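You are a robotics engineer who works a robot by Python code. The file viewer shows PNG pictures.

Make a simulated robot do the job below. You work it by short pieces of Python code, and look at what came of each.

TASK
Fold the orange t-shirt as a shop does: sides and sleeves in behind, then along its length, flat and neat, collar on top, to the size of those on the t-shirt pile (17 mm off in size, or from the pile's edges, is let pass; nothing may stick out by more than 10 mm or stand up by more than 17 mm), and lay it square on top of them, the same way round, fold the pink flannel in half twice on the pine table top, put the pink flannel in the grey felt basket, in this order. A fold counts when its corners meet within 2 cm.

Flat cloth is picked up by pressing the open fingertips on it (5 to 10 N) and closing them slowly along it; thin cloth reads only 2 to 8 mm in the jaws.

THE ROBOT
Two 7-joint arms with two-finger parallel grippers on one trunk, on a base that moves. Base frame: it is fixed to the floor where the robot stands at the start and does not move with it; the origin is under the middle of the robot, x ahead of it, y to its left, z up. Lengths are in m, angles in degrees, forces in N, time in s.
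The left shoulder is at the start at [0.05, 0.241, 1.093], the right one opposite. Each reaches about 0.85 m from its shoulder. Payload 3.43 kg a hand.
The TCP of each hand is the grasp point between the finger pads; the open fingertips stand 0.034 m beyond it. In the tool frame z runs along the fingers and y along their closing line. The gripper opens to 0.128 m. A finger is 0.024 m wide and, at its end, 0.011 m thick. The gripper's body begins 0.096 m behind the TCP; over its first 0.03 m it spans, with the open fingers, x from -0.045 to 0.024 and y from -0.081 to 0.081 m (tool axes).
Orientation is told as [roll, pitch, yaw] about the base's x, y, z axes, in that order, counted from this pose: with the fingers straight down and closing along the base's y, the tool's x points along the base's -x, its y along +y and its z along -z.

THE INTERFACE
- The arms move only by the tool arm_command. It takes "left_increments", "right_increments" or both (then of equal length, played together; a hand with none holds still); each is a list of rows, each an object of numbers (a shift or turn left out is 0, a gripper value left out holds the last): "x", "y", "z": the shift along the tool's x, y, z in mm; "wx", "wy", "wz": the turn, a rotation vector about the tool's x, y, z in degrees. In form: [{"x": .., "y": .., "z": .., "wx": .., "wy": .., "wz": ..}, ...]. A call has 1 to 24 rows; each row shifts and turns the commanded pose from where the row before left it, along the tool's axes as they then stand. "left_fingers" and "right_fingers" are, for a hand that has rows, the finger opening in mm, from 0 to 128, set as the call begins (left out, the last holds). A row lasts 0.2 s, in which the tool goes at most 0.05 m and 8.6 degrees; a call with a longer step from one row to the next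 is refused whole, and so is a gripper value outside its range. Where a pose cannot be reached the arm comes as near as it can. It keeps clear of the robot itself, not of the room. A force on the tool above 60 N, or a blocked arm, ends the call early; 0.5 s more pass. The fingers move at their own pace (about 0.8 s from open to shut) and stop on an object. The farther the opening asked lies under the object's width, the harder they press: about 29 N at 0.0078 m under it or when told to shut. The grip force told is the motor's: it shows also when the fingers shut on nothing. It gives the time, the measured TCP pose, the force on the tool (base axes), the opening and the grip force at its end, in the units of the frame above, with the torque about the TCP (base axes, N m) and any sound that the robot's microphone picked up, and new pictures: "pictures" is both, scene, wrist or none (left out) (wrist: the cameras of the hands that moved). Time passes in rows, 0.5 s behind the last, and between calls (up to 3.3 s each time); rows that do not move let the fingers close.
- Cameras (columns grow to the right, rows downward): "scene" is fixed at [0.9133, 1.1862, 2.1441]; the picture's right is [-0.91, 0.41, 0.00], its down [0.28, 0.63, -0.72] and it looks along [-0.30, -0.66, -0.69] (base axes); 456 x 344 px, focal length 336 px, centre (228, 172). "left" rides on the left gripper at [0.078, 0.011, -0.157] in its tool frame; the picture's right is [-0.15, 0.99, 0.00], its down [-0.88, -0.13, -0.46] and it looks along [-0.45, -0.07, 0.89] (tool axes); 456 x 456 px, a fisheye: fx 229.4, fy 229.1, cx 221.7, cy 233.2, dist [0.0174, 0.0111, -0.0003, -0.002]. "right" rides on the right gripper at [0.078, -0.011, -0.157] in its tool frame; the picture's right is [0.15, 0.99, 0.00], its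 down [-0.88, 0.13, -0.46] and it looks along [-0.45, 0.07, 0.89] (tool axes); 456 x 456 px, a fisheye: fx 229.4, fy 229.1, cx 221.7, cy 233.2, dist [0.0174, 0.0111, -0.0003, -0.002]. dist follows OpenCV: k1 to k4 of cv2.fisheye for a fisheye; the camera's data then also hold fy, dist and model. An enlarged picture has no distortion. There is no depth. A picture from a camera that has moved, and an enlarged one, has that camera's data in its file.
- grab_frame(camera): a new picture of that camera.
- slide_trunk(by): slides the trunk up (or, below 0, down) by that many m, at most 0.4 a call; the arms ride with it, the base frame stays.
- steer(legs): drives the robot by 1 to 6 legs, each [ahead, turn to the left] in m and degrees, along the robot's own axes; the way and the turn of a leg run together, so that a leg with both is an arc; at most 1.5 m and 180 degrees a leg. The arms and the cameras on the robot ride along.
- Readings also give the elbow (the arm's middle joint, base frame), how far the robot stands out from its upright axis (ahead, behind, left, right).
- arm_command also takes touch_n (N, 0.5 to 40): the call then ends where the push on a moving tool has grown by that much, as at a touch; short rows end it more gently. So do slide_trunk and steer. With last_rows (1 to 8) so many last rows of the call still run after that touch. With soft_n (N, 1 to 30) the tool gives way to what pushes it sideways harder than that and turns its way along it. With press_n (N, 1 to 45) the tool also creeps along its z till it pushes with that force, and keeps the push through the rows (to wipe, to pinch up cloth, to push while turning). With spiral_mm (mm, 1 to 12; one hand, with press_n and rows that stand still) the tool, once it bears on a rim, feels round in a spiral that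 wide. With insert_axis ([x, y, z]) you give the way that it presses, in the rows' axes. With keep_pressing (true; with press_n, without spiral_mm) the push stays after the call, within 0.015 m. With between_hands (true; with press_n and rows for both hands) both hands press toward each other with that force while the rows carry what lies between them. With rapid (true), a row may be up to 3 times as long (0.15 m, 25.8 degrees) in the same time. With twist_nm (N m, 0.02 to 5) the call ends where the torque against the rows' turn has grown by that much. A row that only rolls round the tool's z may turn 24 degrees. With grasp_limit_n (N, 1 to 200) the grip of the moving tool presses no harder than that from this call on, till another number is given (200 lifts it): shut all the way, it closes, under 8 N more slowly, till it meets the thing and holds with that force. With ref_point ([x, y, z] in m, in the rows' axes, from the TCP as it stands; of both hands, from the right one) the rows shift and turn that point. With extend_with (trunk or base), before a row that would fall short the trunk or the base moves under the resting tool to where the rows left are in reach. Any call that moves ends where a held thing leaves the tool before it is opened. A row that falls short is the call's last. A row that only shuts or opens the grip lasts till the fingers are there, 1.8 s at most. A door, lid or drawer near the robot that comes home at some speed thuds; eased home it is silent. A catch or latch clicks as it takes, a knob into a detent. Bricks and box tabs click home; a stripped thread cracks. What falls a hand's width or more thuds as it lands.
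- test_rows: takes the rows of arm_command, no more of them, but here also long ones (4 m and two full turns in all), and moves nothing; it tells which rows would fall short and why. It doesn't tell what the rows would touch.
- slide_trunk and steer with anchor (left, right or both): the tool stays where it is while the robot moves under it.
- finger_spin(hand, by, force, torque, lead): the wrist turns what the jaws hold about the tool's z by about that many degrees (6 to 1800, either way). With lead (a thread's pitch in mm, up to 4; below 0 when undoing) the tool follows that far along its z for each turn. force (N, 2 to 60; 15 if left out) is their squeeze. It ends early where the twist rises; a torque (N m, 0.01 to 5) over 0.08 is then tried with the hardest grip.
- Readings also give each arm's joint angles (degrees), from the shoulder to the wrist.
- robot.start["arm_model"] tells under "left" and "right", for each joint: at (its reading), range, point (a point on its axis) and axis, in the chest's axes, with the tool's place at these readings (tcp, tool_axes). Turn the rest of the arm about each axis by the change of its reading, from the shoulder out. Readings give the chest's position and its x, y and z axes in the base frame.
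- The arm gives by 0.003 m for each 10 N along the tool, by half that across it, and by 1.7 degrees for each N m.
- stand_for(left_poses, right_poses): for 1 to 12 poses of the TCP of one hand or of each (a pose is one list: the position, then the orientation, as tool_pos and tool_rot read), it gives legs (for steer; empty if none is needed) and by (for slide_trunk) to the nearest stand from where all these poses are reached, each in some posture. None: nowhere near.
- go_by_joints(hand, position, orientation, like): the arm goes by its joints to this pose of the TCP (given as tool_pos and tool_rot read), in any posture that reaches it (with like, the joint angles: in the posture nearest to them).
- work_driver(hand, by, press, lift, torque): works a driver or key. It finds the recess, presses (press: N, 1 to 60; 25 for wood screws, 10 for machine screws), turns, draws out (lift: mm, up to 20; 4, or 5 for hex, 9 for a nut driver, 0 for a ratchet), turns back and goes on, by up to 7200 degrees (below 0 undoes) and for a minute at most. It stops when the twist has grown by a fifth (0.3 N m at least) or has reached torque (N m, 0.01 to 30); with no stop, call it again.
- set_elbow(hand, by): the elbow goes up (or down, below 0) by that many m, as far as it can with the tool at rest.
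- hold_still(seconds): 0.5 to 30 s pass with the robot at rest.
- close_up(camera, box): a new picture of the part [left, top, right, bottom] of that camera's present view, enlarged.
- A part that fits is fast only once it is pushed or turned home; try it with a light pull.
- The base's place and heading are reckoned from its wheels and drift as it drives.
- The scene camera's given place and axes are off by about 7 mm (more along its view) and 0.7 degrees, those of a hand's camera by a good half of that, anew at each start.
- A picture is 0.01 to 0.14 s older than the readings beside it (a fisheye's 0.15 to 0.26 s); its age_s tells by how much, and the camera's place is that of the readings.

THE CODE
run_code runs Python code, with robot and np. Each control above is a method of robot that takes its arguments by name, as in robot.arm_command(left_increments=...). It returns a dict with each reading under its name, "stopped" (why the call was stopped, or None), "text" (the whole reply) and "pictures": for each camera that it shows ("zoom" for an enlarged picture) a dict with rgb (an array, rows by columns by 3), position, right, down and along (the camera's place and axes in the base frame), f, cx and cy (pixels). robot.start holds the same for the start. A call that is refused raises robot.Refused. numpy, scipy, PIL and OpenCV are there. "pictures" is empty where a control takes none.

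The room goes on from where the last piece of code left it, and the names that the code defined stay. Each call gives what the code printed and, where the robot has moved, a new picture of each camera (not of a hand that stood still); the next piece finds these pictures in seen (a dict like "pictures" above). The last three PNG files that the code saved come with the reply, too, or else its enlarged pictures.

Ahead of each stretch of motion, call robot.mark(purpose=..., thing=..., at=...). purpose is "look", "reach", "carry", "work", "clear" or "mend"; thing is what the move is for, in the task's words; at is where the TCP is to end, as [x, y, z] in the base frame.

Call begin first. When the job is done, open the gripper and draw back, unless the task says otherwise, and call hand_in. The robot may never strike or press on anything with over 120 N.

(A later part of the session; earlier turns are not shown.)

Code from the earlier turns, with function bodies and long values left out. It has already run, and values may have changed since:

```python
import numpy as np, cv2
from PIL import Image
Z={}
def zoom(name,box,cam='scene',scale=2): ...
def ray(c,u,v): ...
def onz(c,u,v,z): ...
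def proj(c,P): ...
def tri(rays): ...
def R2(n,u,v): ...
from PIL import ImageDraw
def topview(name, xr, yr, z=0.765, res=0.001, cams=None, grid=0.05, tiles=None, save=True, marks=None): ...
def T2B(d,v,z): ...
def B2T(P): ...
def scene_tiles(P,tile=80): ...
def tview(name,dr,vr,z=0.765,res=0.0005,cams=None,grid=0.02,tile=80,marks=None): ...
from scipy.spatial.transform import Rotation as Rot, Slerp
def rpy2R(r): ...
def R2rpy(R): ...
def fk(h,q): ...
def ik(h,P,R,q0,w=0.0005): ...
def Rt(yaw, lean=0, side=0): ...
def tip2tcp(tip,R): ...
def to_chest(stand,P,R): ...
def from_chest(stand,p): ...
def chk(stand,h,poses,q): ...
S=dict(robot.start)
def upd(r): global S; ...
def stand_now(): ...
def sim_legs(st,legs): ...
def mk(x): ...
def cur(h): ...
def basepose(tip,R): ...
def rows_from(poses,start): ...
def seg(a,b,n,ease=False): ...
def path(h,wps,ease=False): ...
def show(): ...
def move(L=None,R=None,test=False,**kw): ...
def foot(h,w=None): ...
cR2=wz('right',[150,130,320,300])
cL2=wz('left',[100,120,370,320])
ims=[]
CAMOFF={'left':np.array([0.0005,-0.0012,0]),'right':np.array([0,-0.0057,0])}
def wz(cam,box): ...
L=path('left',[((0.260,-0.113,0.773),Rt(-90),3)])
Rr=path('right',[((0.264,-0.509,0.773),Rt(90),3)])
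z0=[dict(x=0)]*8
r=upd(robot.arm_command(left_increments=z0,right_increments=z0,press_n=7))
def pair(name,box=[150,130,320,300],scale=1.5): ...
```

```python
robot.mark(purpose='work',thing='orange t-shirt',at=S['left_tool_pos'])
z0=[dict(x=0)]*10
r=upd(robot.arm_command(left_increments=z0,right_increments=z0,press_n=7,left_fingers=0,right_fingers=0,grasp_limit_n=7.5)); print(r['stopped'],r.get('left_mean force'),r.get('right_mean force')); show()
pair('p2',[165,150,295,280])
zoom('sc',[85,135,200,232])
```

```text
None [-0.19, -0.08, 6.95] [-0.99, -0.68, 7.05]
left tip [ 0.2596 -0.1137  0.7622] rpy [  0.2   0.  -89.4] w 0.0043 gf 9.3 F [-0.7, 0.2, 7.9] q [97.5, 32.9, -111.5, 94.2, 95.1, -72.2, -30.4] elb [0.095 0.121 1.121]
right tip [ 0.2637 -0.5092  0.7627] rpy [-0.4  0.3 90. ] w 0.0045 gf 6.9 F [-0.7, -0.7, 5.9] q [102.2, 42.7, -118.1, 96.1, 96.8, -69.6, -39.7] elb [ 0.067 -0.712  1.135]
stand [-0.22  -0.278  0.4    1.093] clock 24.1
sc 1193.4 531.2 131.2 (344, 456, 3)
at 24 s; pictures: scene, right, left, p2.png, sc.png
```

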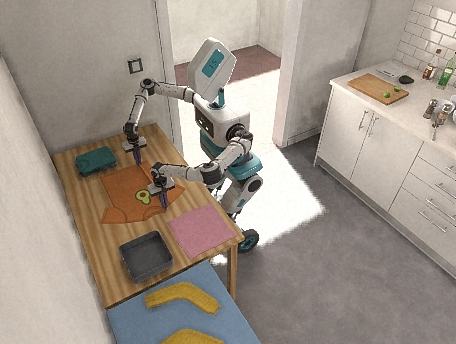

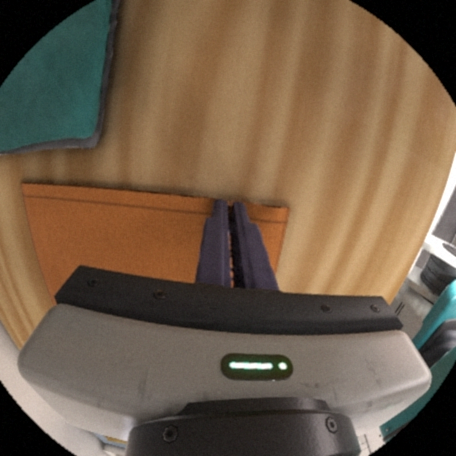

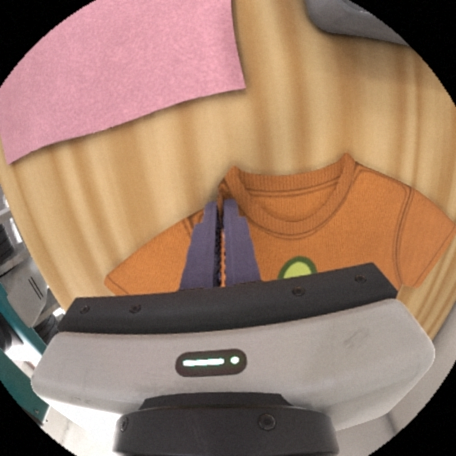

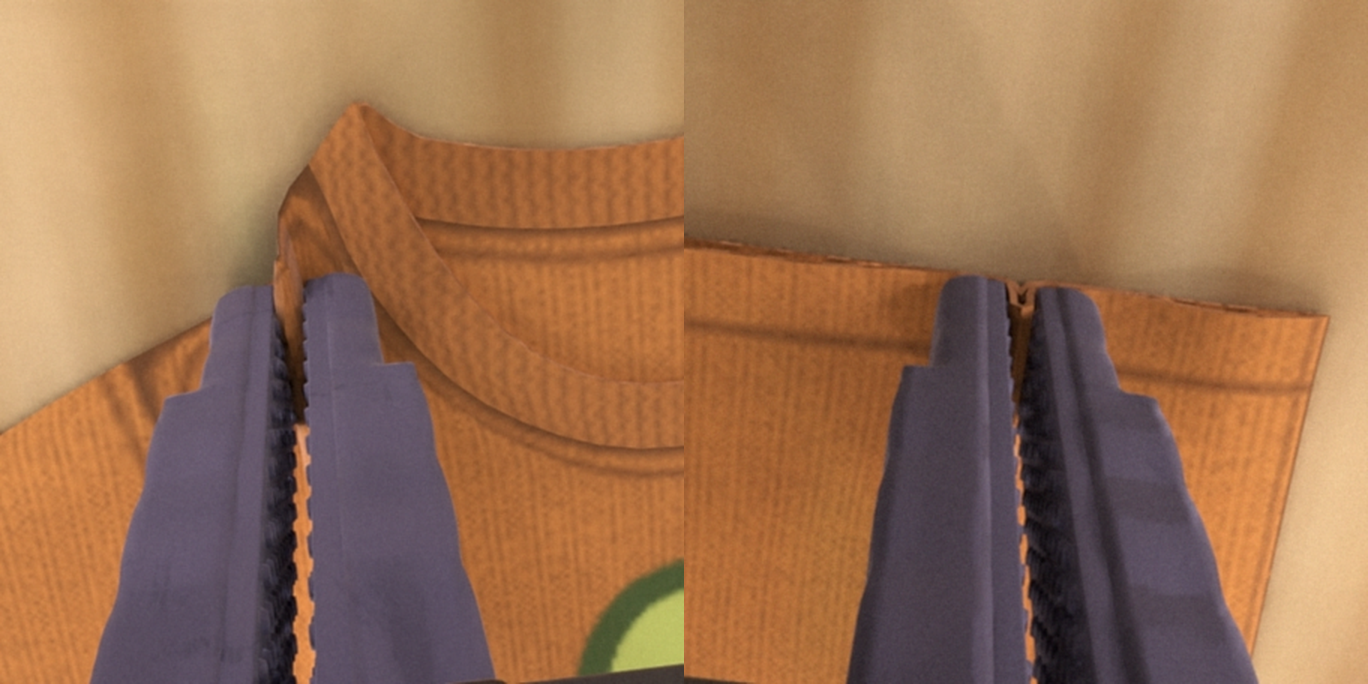

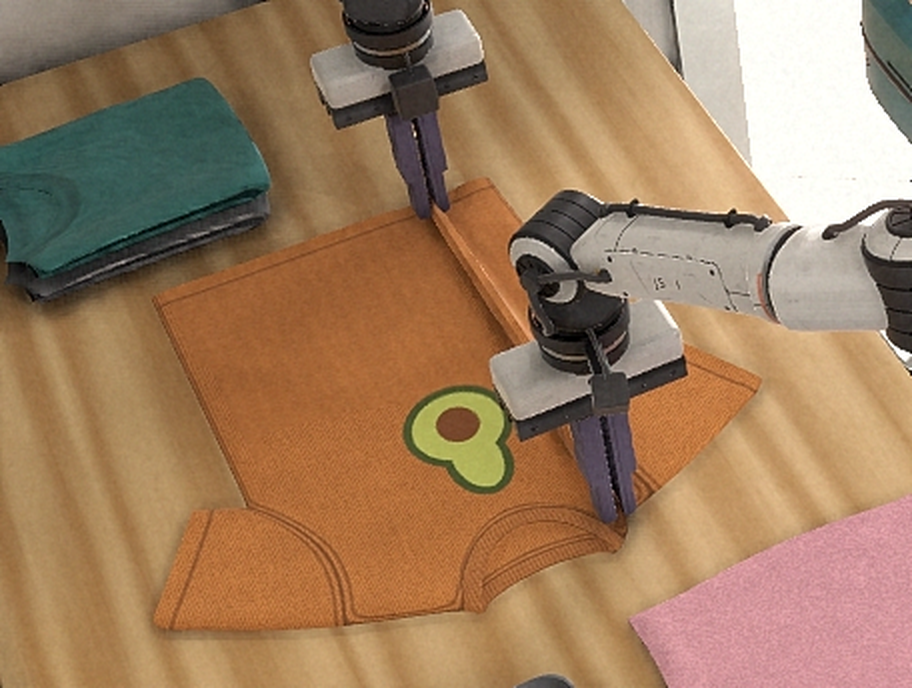

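```python
vL,vR=-0.113,-0.5095
def both(seq,vL,vR,dL=0,dR=0):
    L=[(np.array([d+dL,vL,z]),Rt(-90,l)) for d,z,l in seq]
    R=[(np.array([d+dR,vR,z]),Rt(90,l)) for d,z,l in seq]
    return L,R
n=14; seq=[]
for i in range(1,n+1):
    s=i/n; s=0.4*s+0.6*(0.5-0.5*np.cos(np.pi*s))
    seq.append((0.262+0.10*s**1.6,0.7625+0.185*np.sin(s*np.pi/2)**1.0*0.5+0.185*0.5*s,0))
L,Rr=both(seq,vL+0.001,vR-0.001,-0.002,0.002)
move(L,Rr,test=True)
robot.mark(purpose='work',thing='orange t-shirt',at=basepose(np.array([0.16,vL,0.775]),Rt(-90,20))[0])
r=move(L,Rr,grasp_limit_n=25,left_fingers=0,right_fingers=0)
pair('p3',[100,100,360,360])
zoom('sc',[85,120,215,232])
```

```text
every row is in reach
["left joints allow a turn about the tool's z of: [120.0, -240.0]", "right joints allow a turn about the tool's z of: [240.0, -110.0]"]
left tip [ 0.36   -0.1116  0.9438] rpy [ -0.2   0.  -90.3] w 0.0038 gf 29.0 F [0.0, -0.4, 0.3] q [108.0, 19.6, -101.2, 58.0, 107.1, -95.0, -53.1] elb [0.112 0.053 1.183]
right tip [ 0.3648 -0.5098  0.9437] rpy [ 0.4  0.2 90.1] w 0.0036 gf 28.9 F [0.0, -0.1, 0.1] q [111.6, 27.4, -108.7, 59.2, 110.6, -93.2, -60.6] elb [ 0.097 -0.64   1.192]
stand [-0.22  -0.278  0.4    1.094] clock 27.3
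sc 1033.6 467.6 159.7 (344, 456, 3)
at 28 s; pictures: scene, right, left, p3.png, sc.png
```

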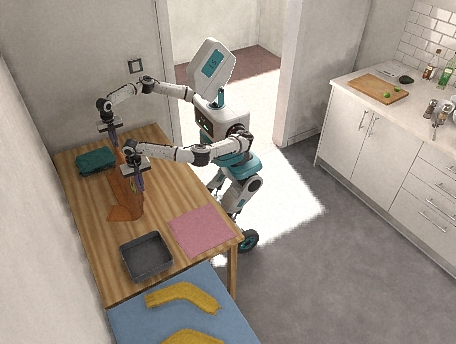

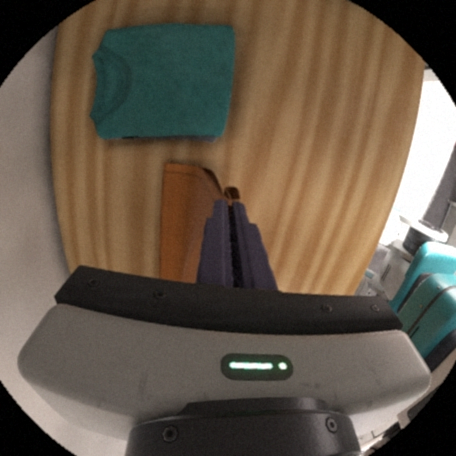

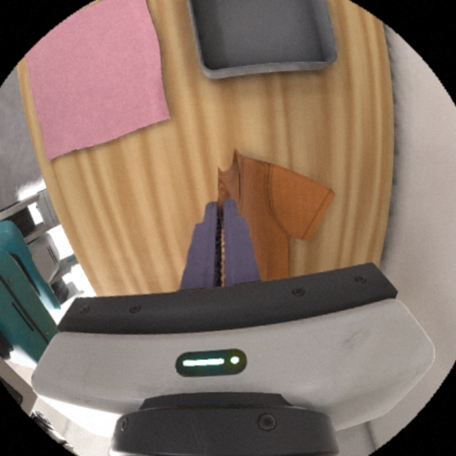

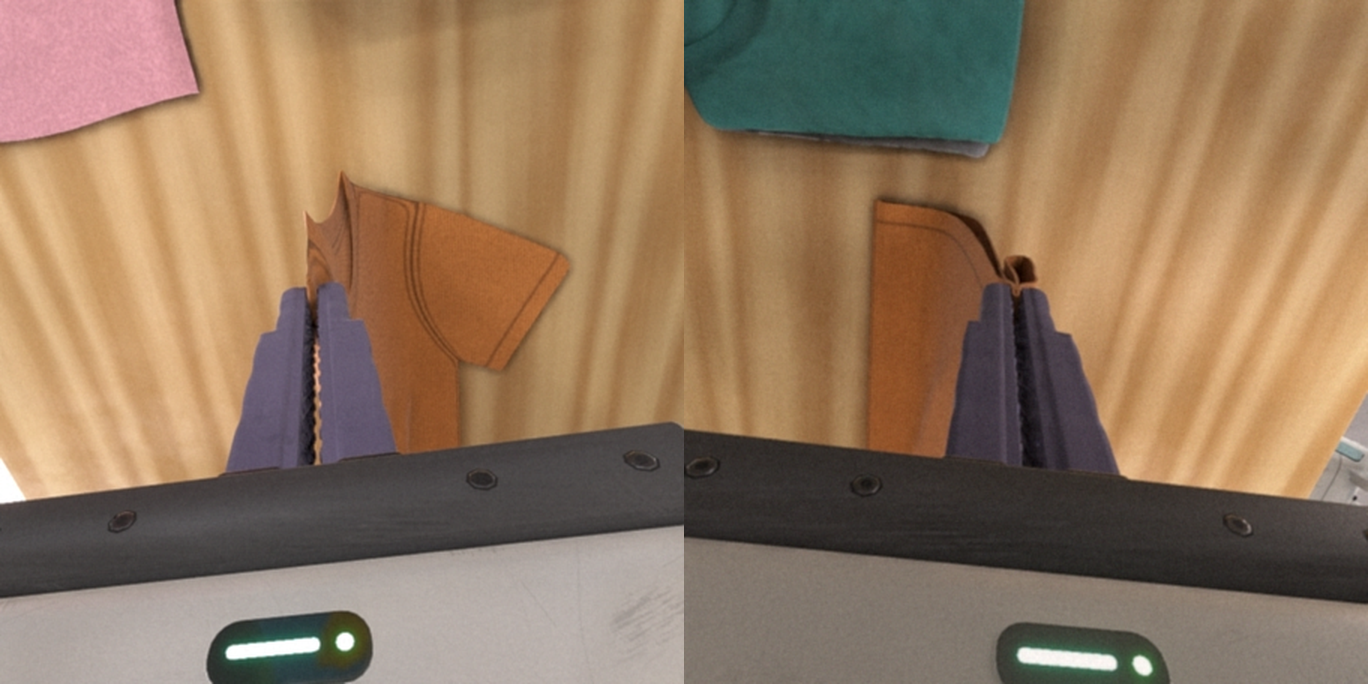

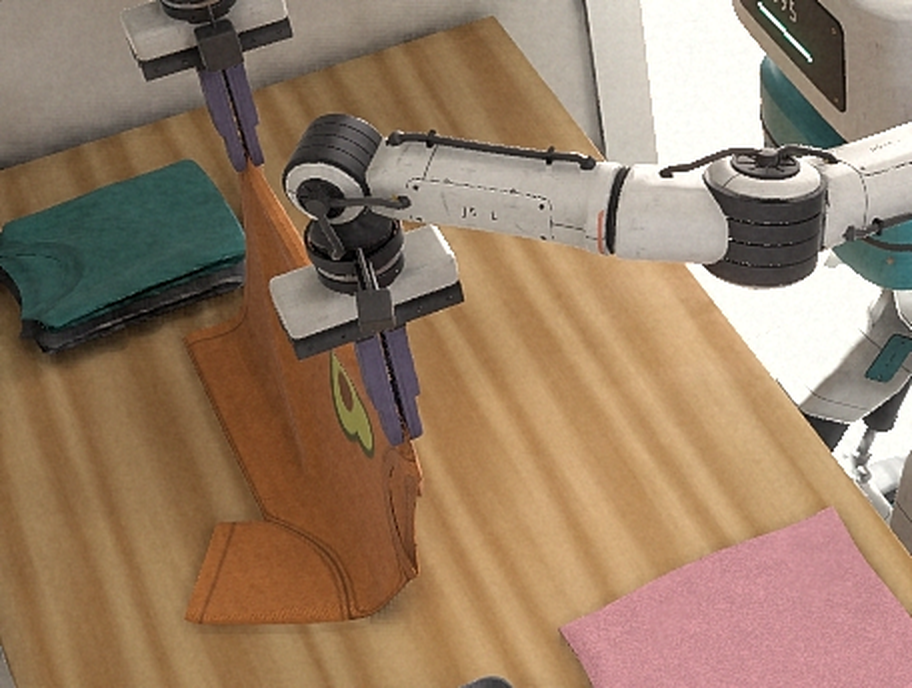

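```python
n=20; seq=[]
for i in range(1,n+1):
    s=i/n; s=0.5*s+0.5*(0.5-0.5*np.cos(np.pi*s))
    seq.append((0.362-0.197*(0.75*s+0.25*s*s),0.944-0.171*(1.2*s-0.2*s*s),20*s))
L,Rr=both(seq,vL+0.001,vR-0.001,-0.002,0.002)
move(L,Rr,test=True)
r=move(L,Rr)
pair('p4',[100,100,360,360])
zoom('sc',[100,130,215,232])
```

```text
every row is in reach
["left joints allow a turn about the tool's z of: [190.0, -200.0]", "right joints allow a turn about the tool's z of: [180.0, -170.0]"]
left tip [ 0.1632 -0.1122  0.7726] rpy [ 20.   -0.2 -90. ] w 0.0038 gf 28.7 F [1.9, -1.0, 0.9] q [101.3, 43.8, -118.2, 136.1, 59.8, -71.8, 8.5] elb [0.059 0.17  1.131]
right tip [ 0.167  -0.5103  0.7726] rpy [-19.8  -0.4  90.2] w 0.0036 gf 28.7 F [-0.2, -0.1, 0.7] q [105.9, 62.3, -124.3, 138.2, 58.9, -67.0, -7.0] elb [-0.013 -0.782  1.127]
stand [-0.22  -0.278  0.4    1.094] clock 32.9
sc 1134.9 465.8 141.6 (344, 456, 3)
at 33 s; pictures: scene, right, left, p4.png, sc.png
```

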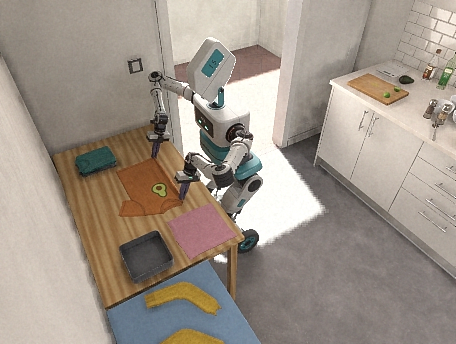

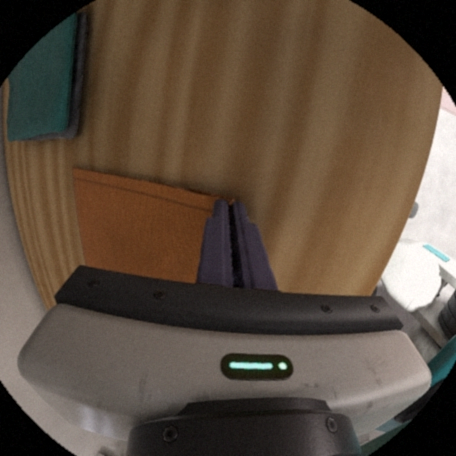

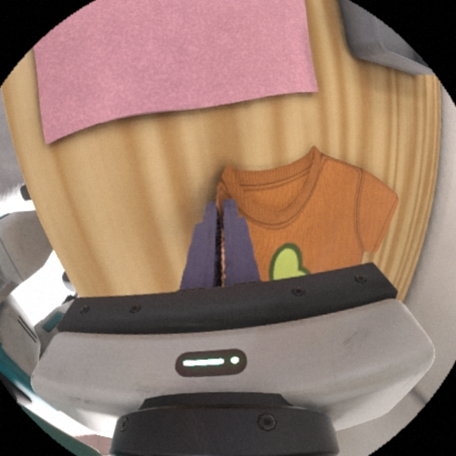

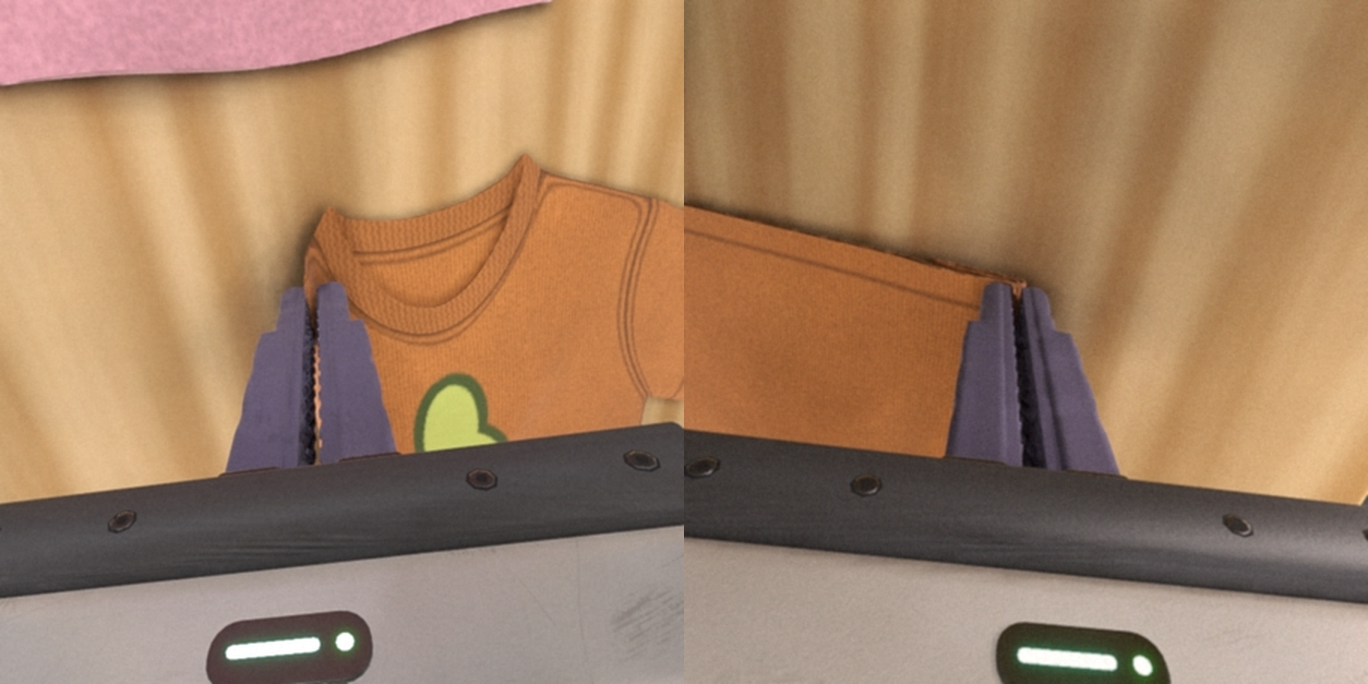

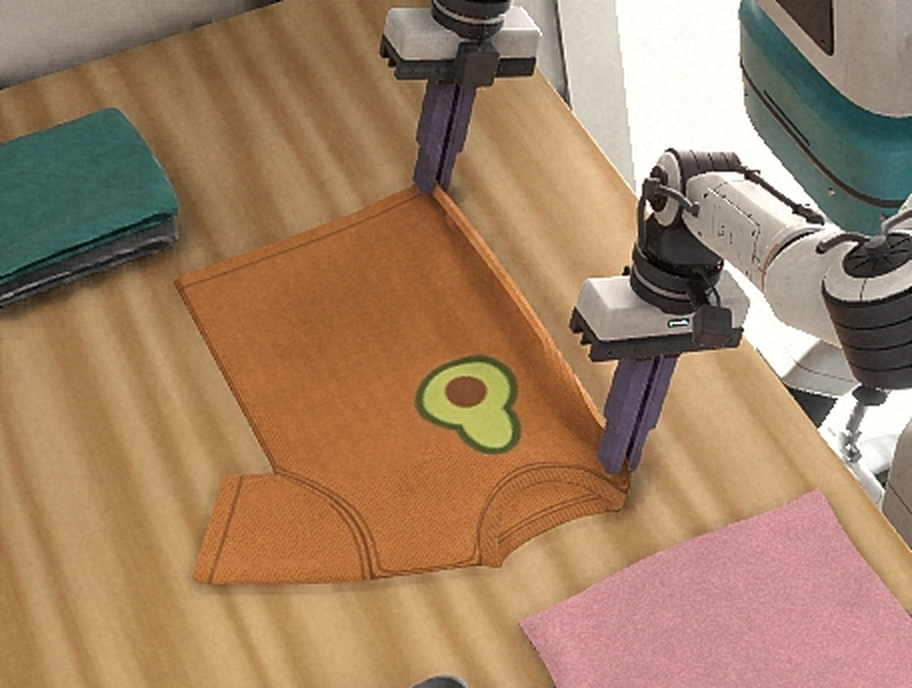

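```python
seq=[(0.1645,0.774,20),(0.163,0.776,20),(0.161,0.778,20),(0.158,0.780,20),(0.155,0.783,19),(0.154,0.790,17),(0.156,0.802,14),(0.162,0.817,11),(0.172,0.83,8)]
L,Rr=both(seq,vL+0.001,vR-0.001,-0.002,0.002)
move(L,Rr,test=True)
robot.mark(purpose='clear',thing='orange t-shirt',at=basepose(np.array([0.17,vL,0.83]),Rt(-90,8))[0])
r=move(L,Rr,left_fingers=44,right_fingers=44)
pair('p5',[100,100,360,360])
zoom('sc',[100,130,215,232])
```

```text
every row is in reach
["left joints allow a turn about the tool's z of: [160.0, -180.0]", "right joints allow a turn about the tool's z of: [190.0, -150.0]"]
left tip [ 0.1696 -0.1121  0.8298] rpy [  8.    0.2 -90. ] w 0.0437 gf 0.0 F [0.5, -0.2, 1.6] q [109.6, 43.7, -110.8, 125.4, 89.4, -74.9, -10.1] elb [0.051 0.169 1.166]
right tip [ 0.174  -0.5106  0.8299] rpy [-8.3  0.2 90. ] w 0.0436 gf 0.0 F [0.1, -0.4, 1.2] q [113.9, 58.5, -116.3, 127.5, 88.5, -75.1, -22.4] elb [-0.004 -0.77   1.157]
stand [-0.22  -0.278  0.4    1.093] clock 35.2
sc 1134.9 465.8 141.6 (344, 456, 3)
at 35 s; pictures: scene, right, left, p5.png, sc.png
```

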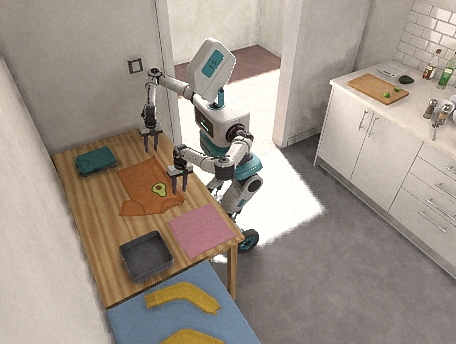

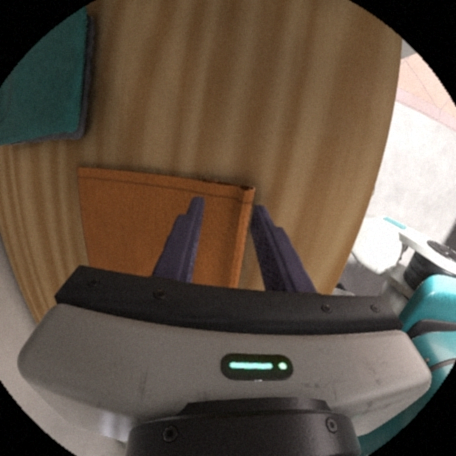

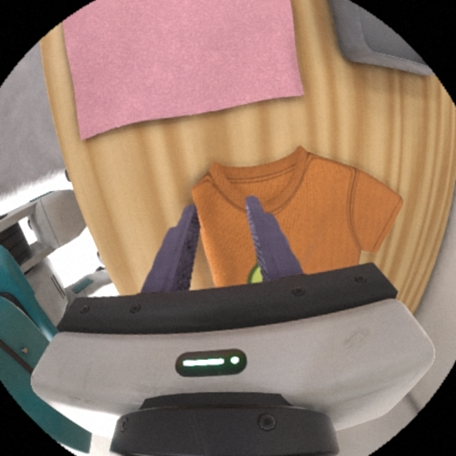

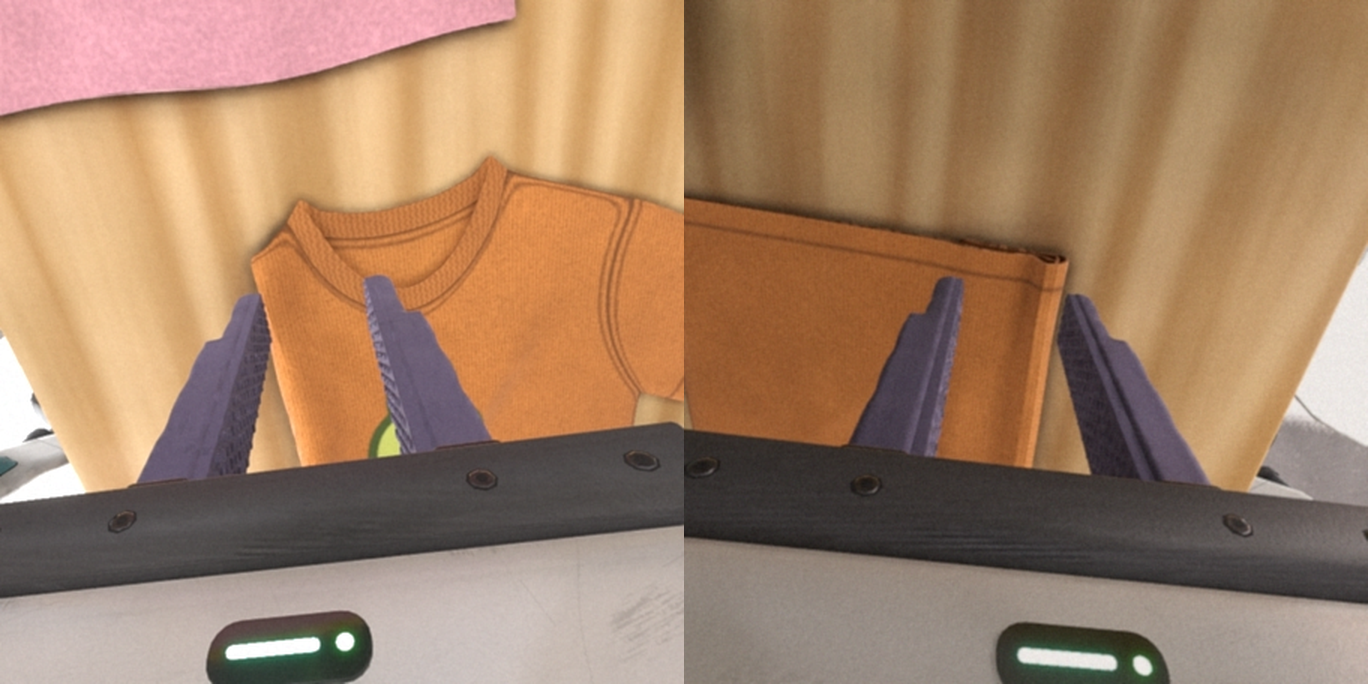

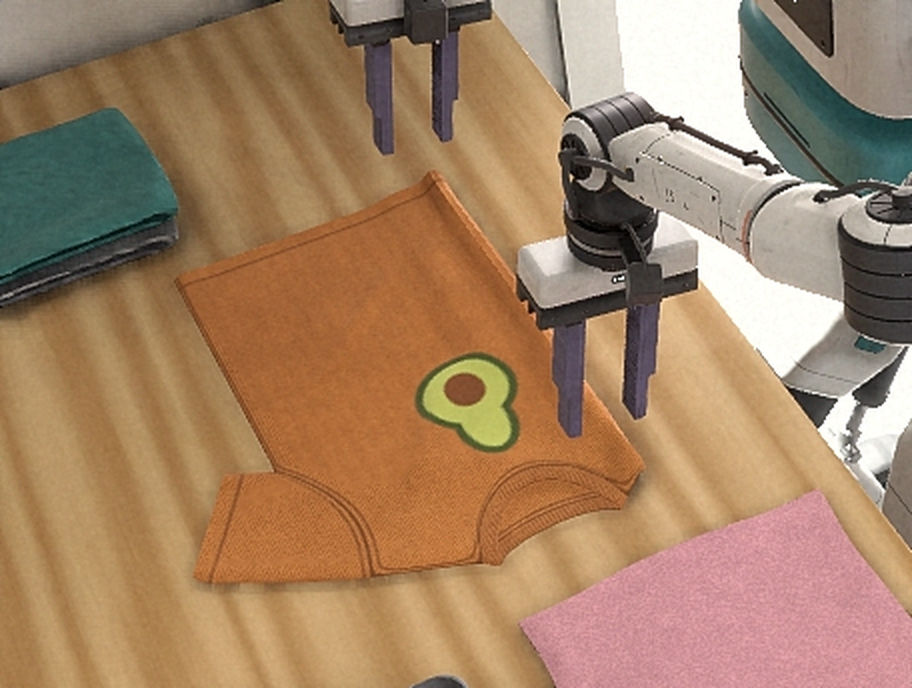

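```python
a=wz('right',[200,160,276,236]); b=wz('scene',[135,140,175,178]); 
Image.fromarray(np.hstack([cv2.resize(a['rgb'],(700,700),interpolation=cv2.INTER_CUBIC),cv2.resize(b['rgb'],(928,700),interpolation=cv2.INTER_CUBIC)])).save('hem.png')
cR3=wz('right',[60,120,300,320]); cL3=wz('left',[170,110,420,320])
tview('wR',(0.11,0.45),(-0.58,-0.30),z=0.764,res=0.0004,cams=[cR3],grid=0.02);
tview('wL',(0.11,0.53),(-0.32,-0.04),z=0.764,res=0.0004,cams=[cL3],grid=0.02);
```

```text
at 35 s; pictures: hem.png, wR.png, wL.png
```

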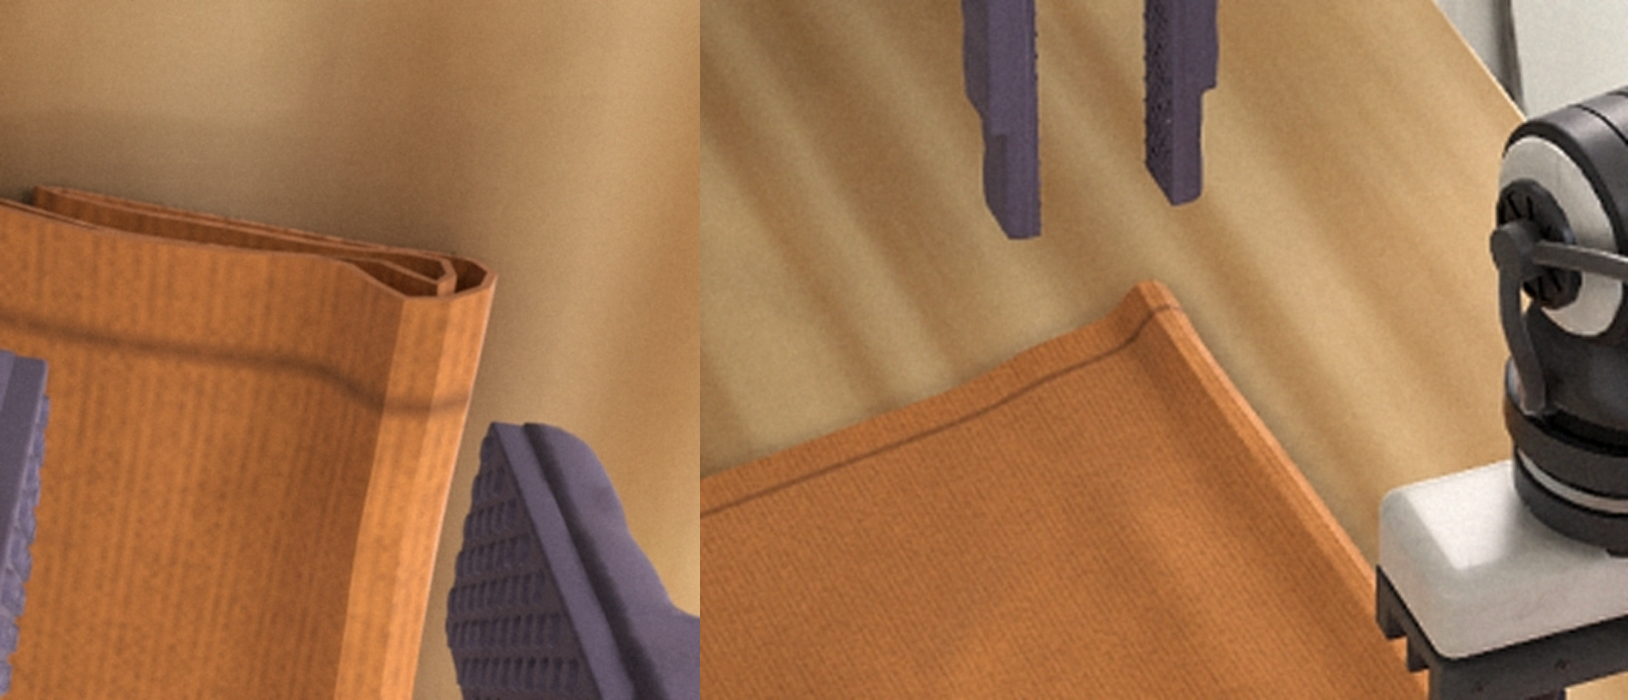

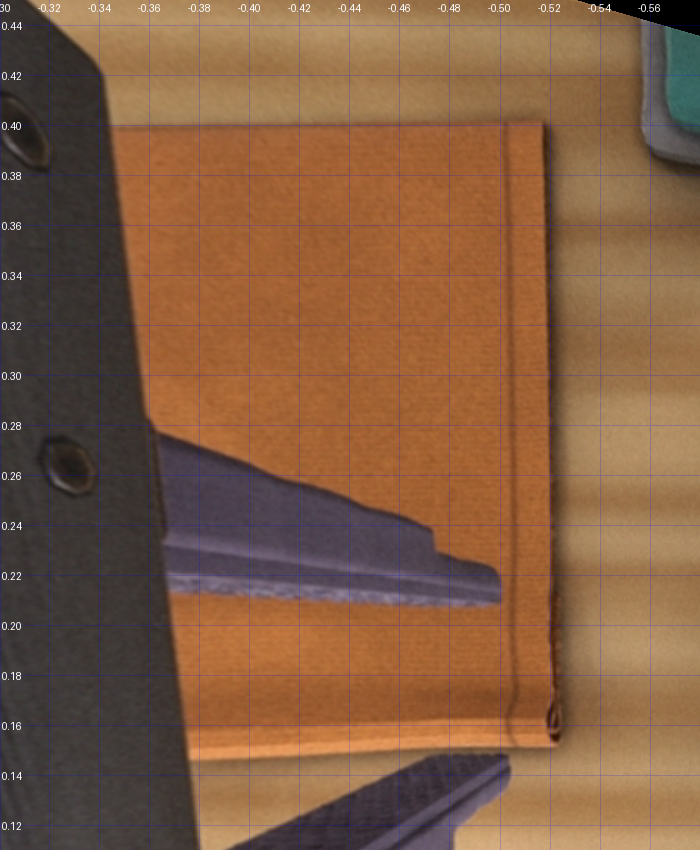

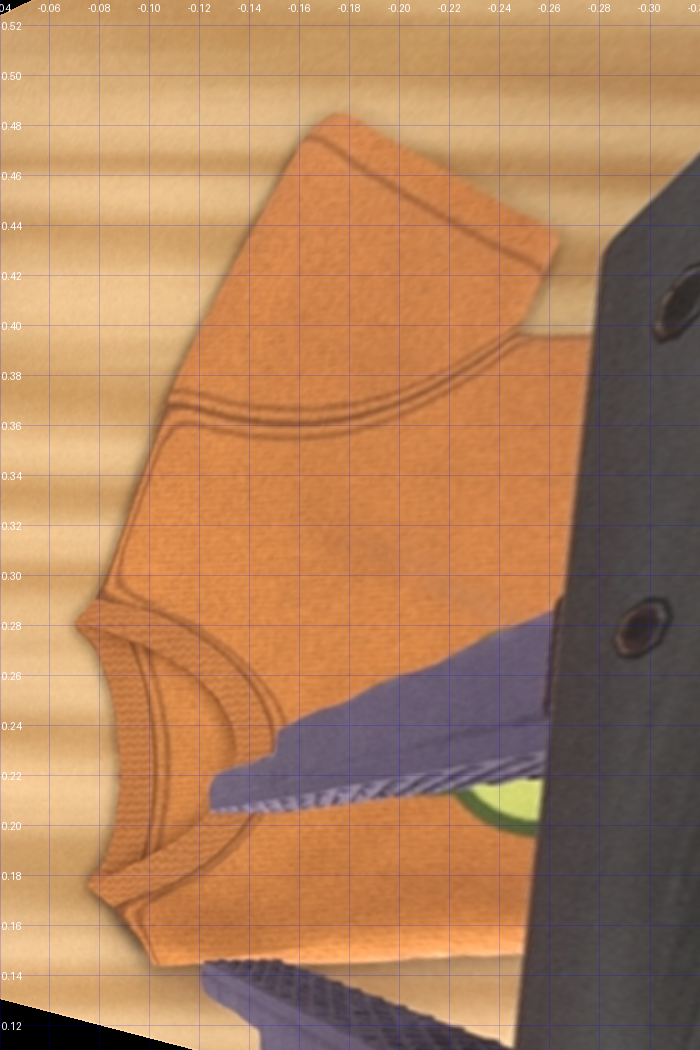

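```python
vL,vR=-0.1115,-0.506
dLp,dRp=0.320,0.328
def smooth(h,ctrl,Rend,n):
    # bezier through control points from the present pose
    a=cur(h); P=[a[0]]+[np.array(c,float) for c in ctrl]; sl=Slerp([0,1],Rot.from_matrix([a[1],Rend])); out=[]
    for i in range(1,n+1):
        s=i/n; s=0.5*s+0.5*(0.5-0.5*np.cos(np.pi*s)); Q=P
        while len(Q)>1: Q=[Q[k]*(1-s)+Q[k+1]*s for k in range(len(Q)-1)]
        out.append((Q[0],sl(min(1,s*1.25)).as_matrix()))
    return out
L=smooth('left',[(dLp,vL,0.83),(dLp,vL,0.769)],Rt(-90),10)
Rr=smooth('right',[(dRp,vR,0.83),(dRp,vR,0.769)],Rt(90),10)
move(L,Rr,test=True)
robot.mark(purpose='reach',thing='orange t-shirt',at=basepose(np.array([dLp,vL,0.7625]),Rt(-90))[0])
r=move(L,Rr)
cR3=wz('right',[60,120,360,320]); cL3=wz('left',[70,110,380,320])
tview('wR',(0.11,0.45),(-0.58,-0.36),z=0.764,res=0.0004,cams=[cR3],grid=0.02,marks=foot('right'));
tview('wL',(0.11,0.53),(-0.26,-0.04),z=0.764,res=0.0004,cams=[cL3],grid=0.02,marks=foot('left'));
```

```text
every row is in reach
["left joints allow a turn about the tool's z of: [130.0, -220.0]", "right joints allow a turn about the tool's z of: [230.0, -120.0]"]
left tip [ 0.3202 -0.1117  0.7688] rpy [  0.1  -0.3 -90.2] w 0.0437 gf 0.1 F [-0.1, -0.7, 1.5] q [95.4, 27.0, -109.2, 77.2, 98.8, -74.6, -42.3] elb [0.111 0.092 1.114]
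right tip [ 0.3277 -0.5065  0.769 ] rpy [-0.   0.2 89.9] w 0.0436 gf 0.0 F [0.4, 0.0, 0.4] q [98.4, 34.5, -114.4, 77.4, 101.3, -72.8, -50.0] elb [ 0.094 -0.675  1.125]
stand [-0.22  -0.278  0.4    1.094] clock 37.5
at 38 s; pictures: scene, right, left, wR.png, wL.png
```

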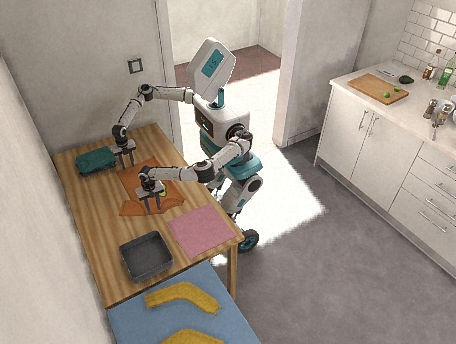

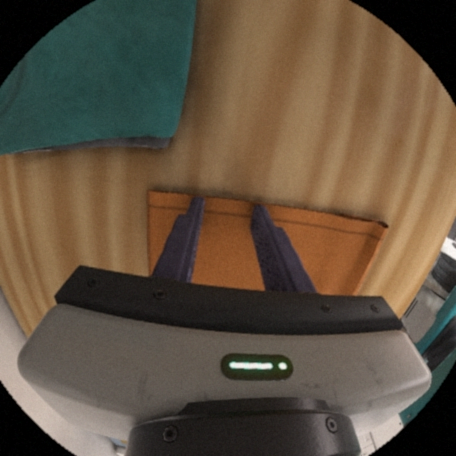

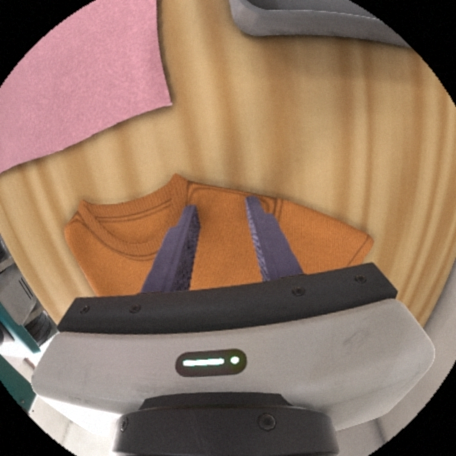

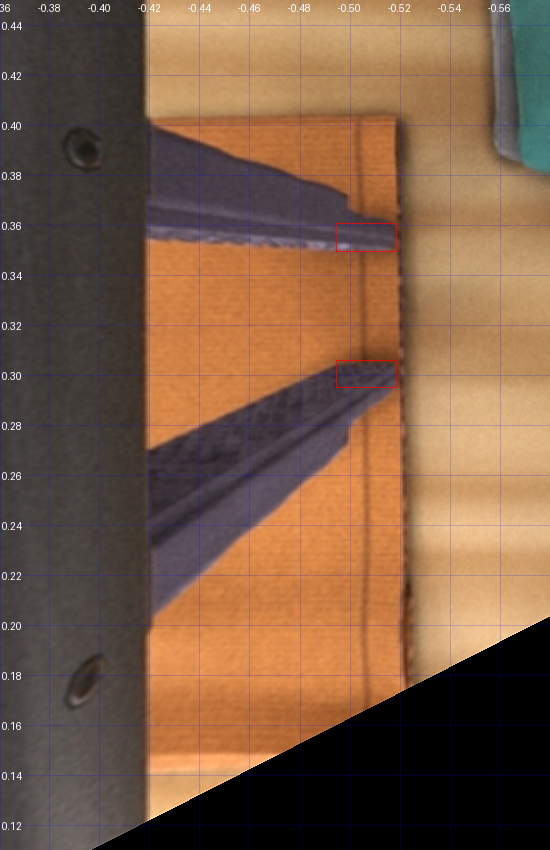

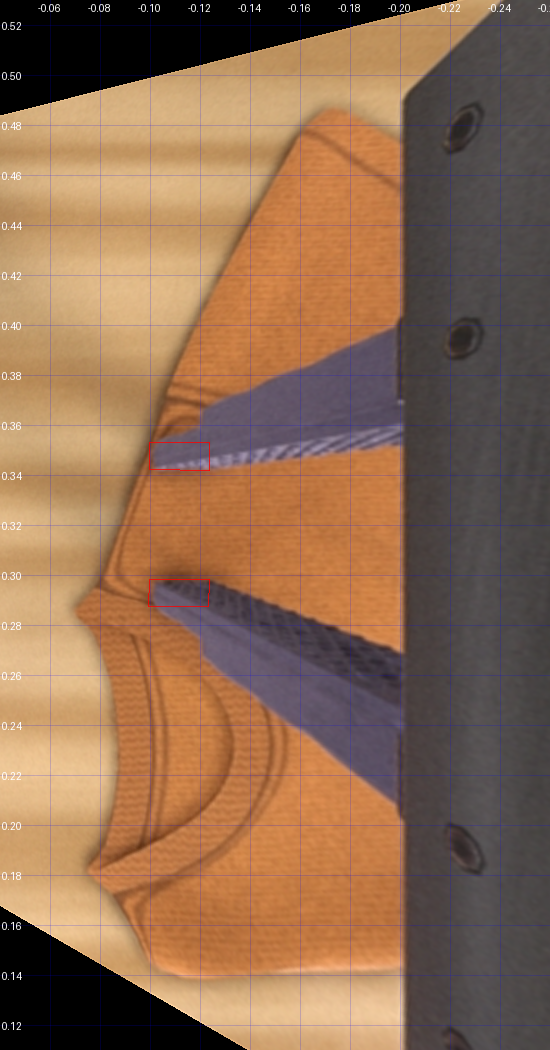

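```python
dLp,dRp=0.323,0.330
def press_rows(h,tip,n):
    t,R=cur(h); return rows_from([(np.array(tip,float),R)],(t,R))+[dict(x=0)]*(n-1)
r=upd(robot.arm_command(left_increments=press_rows('left',(dLp,vL-0.001,0.765),9),right_increments=press_rows('right',(dRp,vR,0.765),9),press_n=7)); print(r['stopped']); show()
fl,fr=S['left_contact_force'][2],S['right_contact_force'][2]
if min(fl,fr)>4.5:
    robot.mark(purpose='work',thing='orange t-shirt',at=S['left_tool_pos'])
    z0=[dict(x=0)]*8
    r=upd(robot.arm_command(left_increments=z0,right_increments=z0,press_n=7,left_fingers=0,right_fingers=0,grasp_limit_n=7.5)); print(r['stopped']); show()
pair('p6',{'left':[60,130,320,330],'right':[150,130,410,330]})
zoom('sc',[100,130,215,232])
```

```text
None
left tip [ 0.3233 -0.1123  0.7622] rpy [  0.2  -0.3 -90.2] w 0.0437 gf 0.0 F [0.5, 0.6, 6.6] q [94.4, 26.3, -109.0, 75.7, 98.4, -74.2, -42.9] elb [0.112 0.089 1.109]
right tip [ 0.3302 -0.5062  0.7626] rpy [-0.2  0.2 89.9] w 0.0436 gf 0.1 F [-0.5, -0.8, 6.7] q [97.4, 34.0, -114.2, 76.2, 100.9, -72.2, -50.4] elb [ 0.097 -0.672  1.12 ]
stand [-0.22  -0.278  0.4    1.094] clock 39.5
None
left tip [ 0.3233 -0.1132  0.7624] rpy [  0.   -0.2 -90. ] w 0.0041 gf 9.3 F [0.4, -0.7, 5.7] q [94.2, 26.1, -108.7, 75.4, 98.3, -74.6, -42.7] elb [0.113 0.088 1.108]
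right tip [ 0.3308 -0.5061  0.7626] rpy [-0.1 -0.1 89.9] w 0.0041 gf 9.0 F [-0.3, 0.2, 7.7] q [97.1, 34.1, -113.7, 75.9, 100.9, -72.4, -50.7] elb [ 0.097 -0.673  1.119]
stand [-0.22  -0.278  0.4    1.094] clock 44.3
sc 1134.9 465.8 141.6 (344, 456, 3)
at 44 s; pictures: scene, right, left, p6.png, sc.png
```

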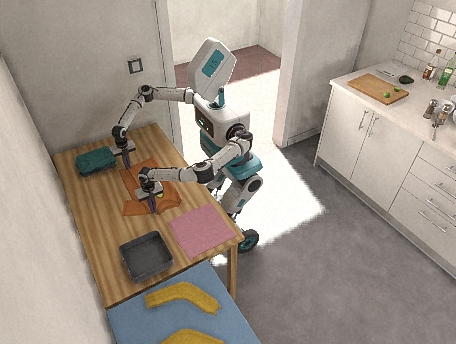

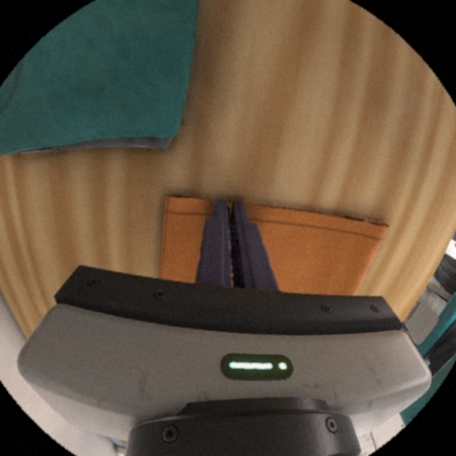

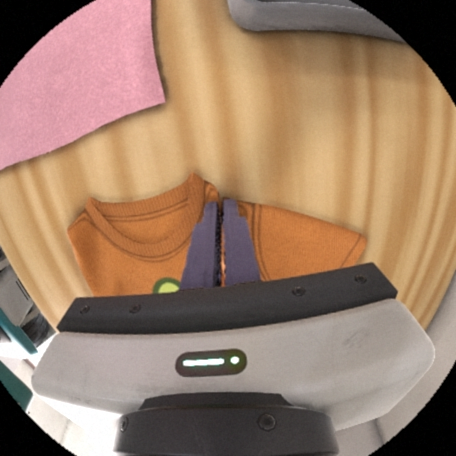

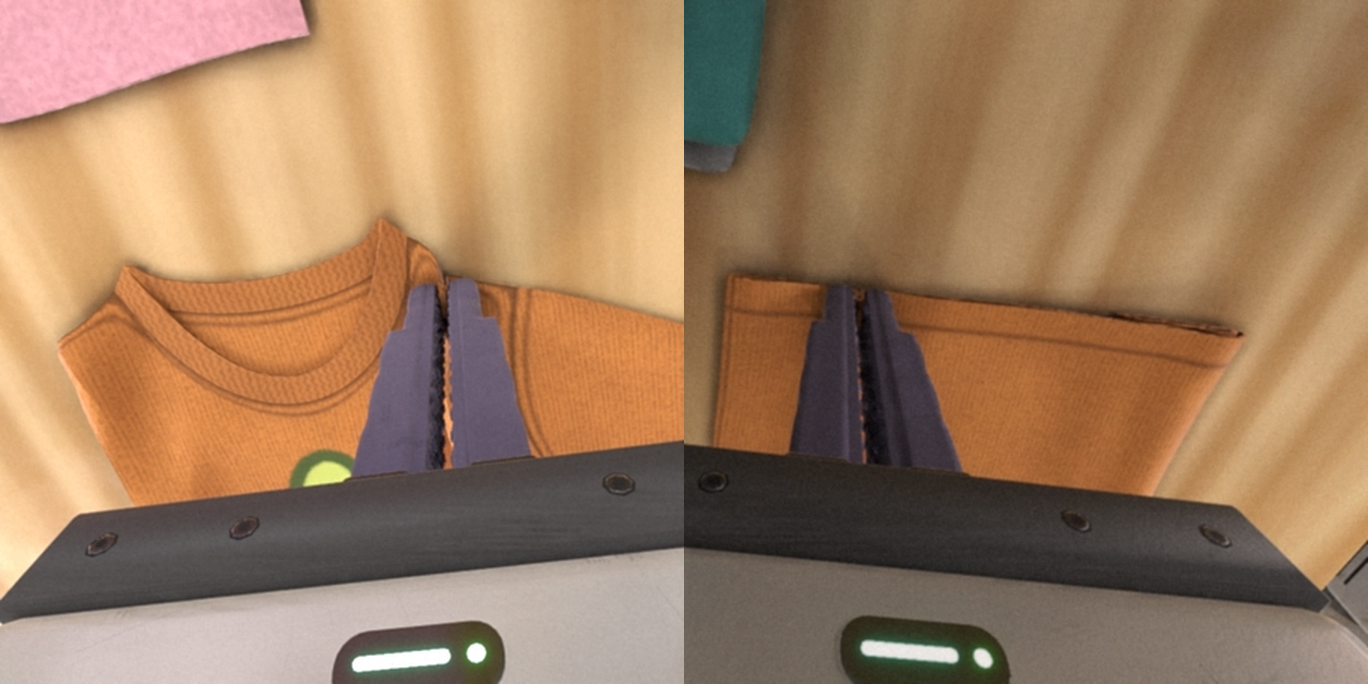

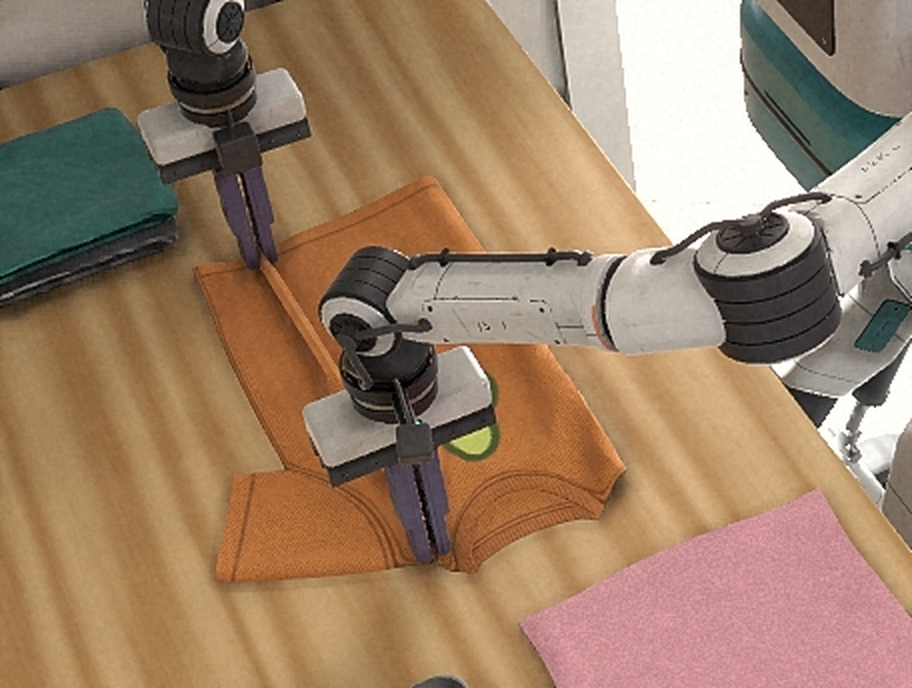

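```python
n=20; seq=[]
for i in range(1,n+1):
    s=i/n; s=0.4*s+0.6*(0.5-0.5*np.cos(np.pi*s)); th=s*np.pi/2
    k=1-0.05*np.sin(2*th)
    seq.append((0.143+0.180*np.cos(th)*k,0.7635+0.163*np.sin(th)*k,0))
vL,vR=-0.1125,-0.5068
L,Rr=both(seq,vL,vR,0,0.0073)
move(L,Rr,test=True)
robot.mark(purpose='work',thing='orange t-shirt',at=basepose(np.array([0.305,vL,0.775]),Rt(-90,-18))[0])
r=move(L,Rr,grasp_limit_n=25,left_fingers=0,right_fingers=0)
pair('p7',[130,110,330,310])
zoom('sc',[105,120,215,222])
```

```text
every row is in reach
["left joints allow a turn about the tool's z of: [160.0, -210.0]", "right joints allow a turn about the tool's z of: [210.0, -140.0]"]
left tip [ 0.1431 -0.1114  0.9228] rpy [ -0.2   0.  -90. ] w 0.0034 gf 29.2 F [2.1, 0.1, 0.9] q [115.9, 44.4, -99.6, 119.6, 110.4, -88.7, -16.9] elb [0.04  0.171 1.193]
right tip [ 0.1505 -0.5066  0.9222] rpy [ 0.3  0.1 89.8] w 0.0034 gf 29.4 F [0.4, 0.7, 0.4] q [122.4, 56.2, -108.1, 120.5, 110.1, -89.5, -28.1] elb [-0.007 -0.761  1.189]
stand [-0.22  -0.278  0.4    1.093] clock 48.8
sc 1134.9 457.3 175.4 (344, 456, 3)
at 50 s; pictures: scene, right, left, p7.png, sc.png
```

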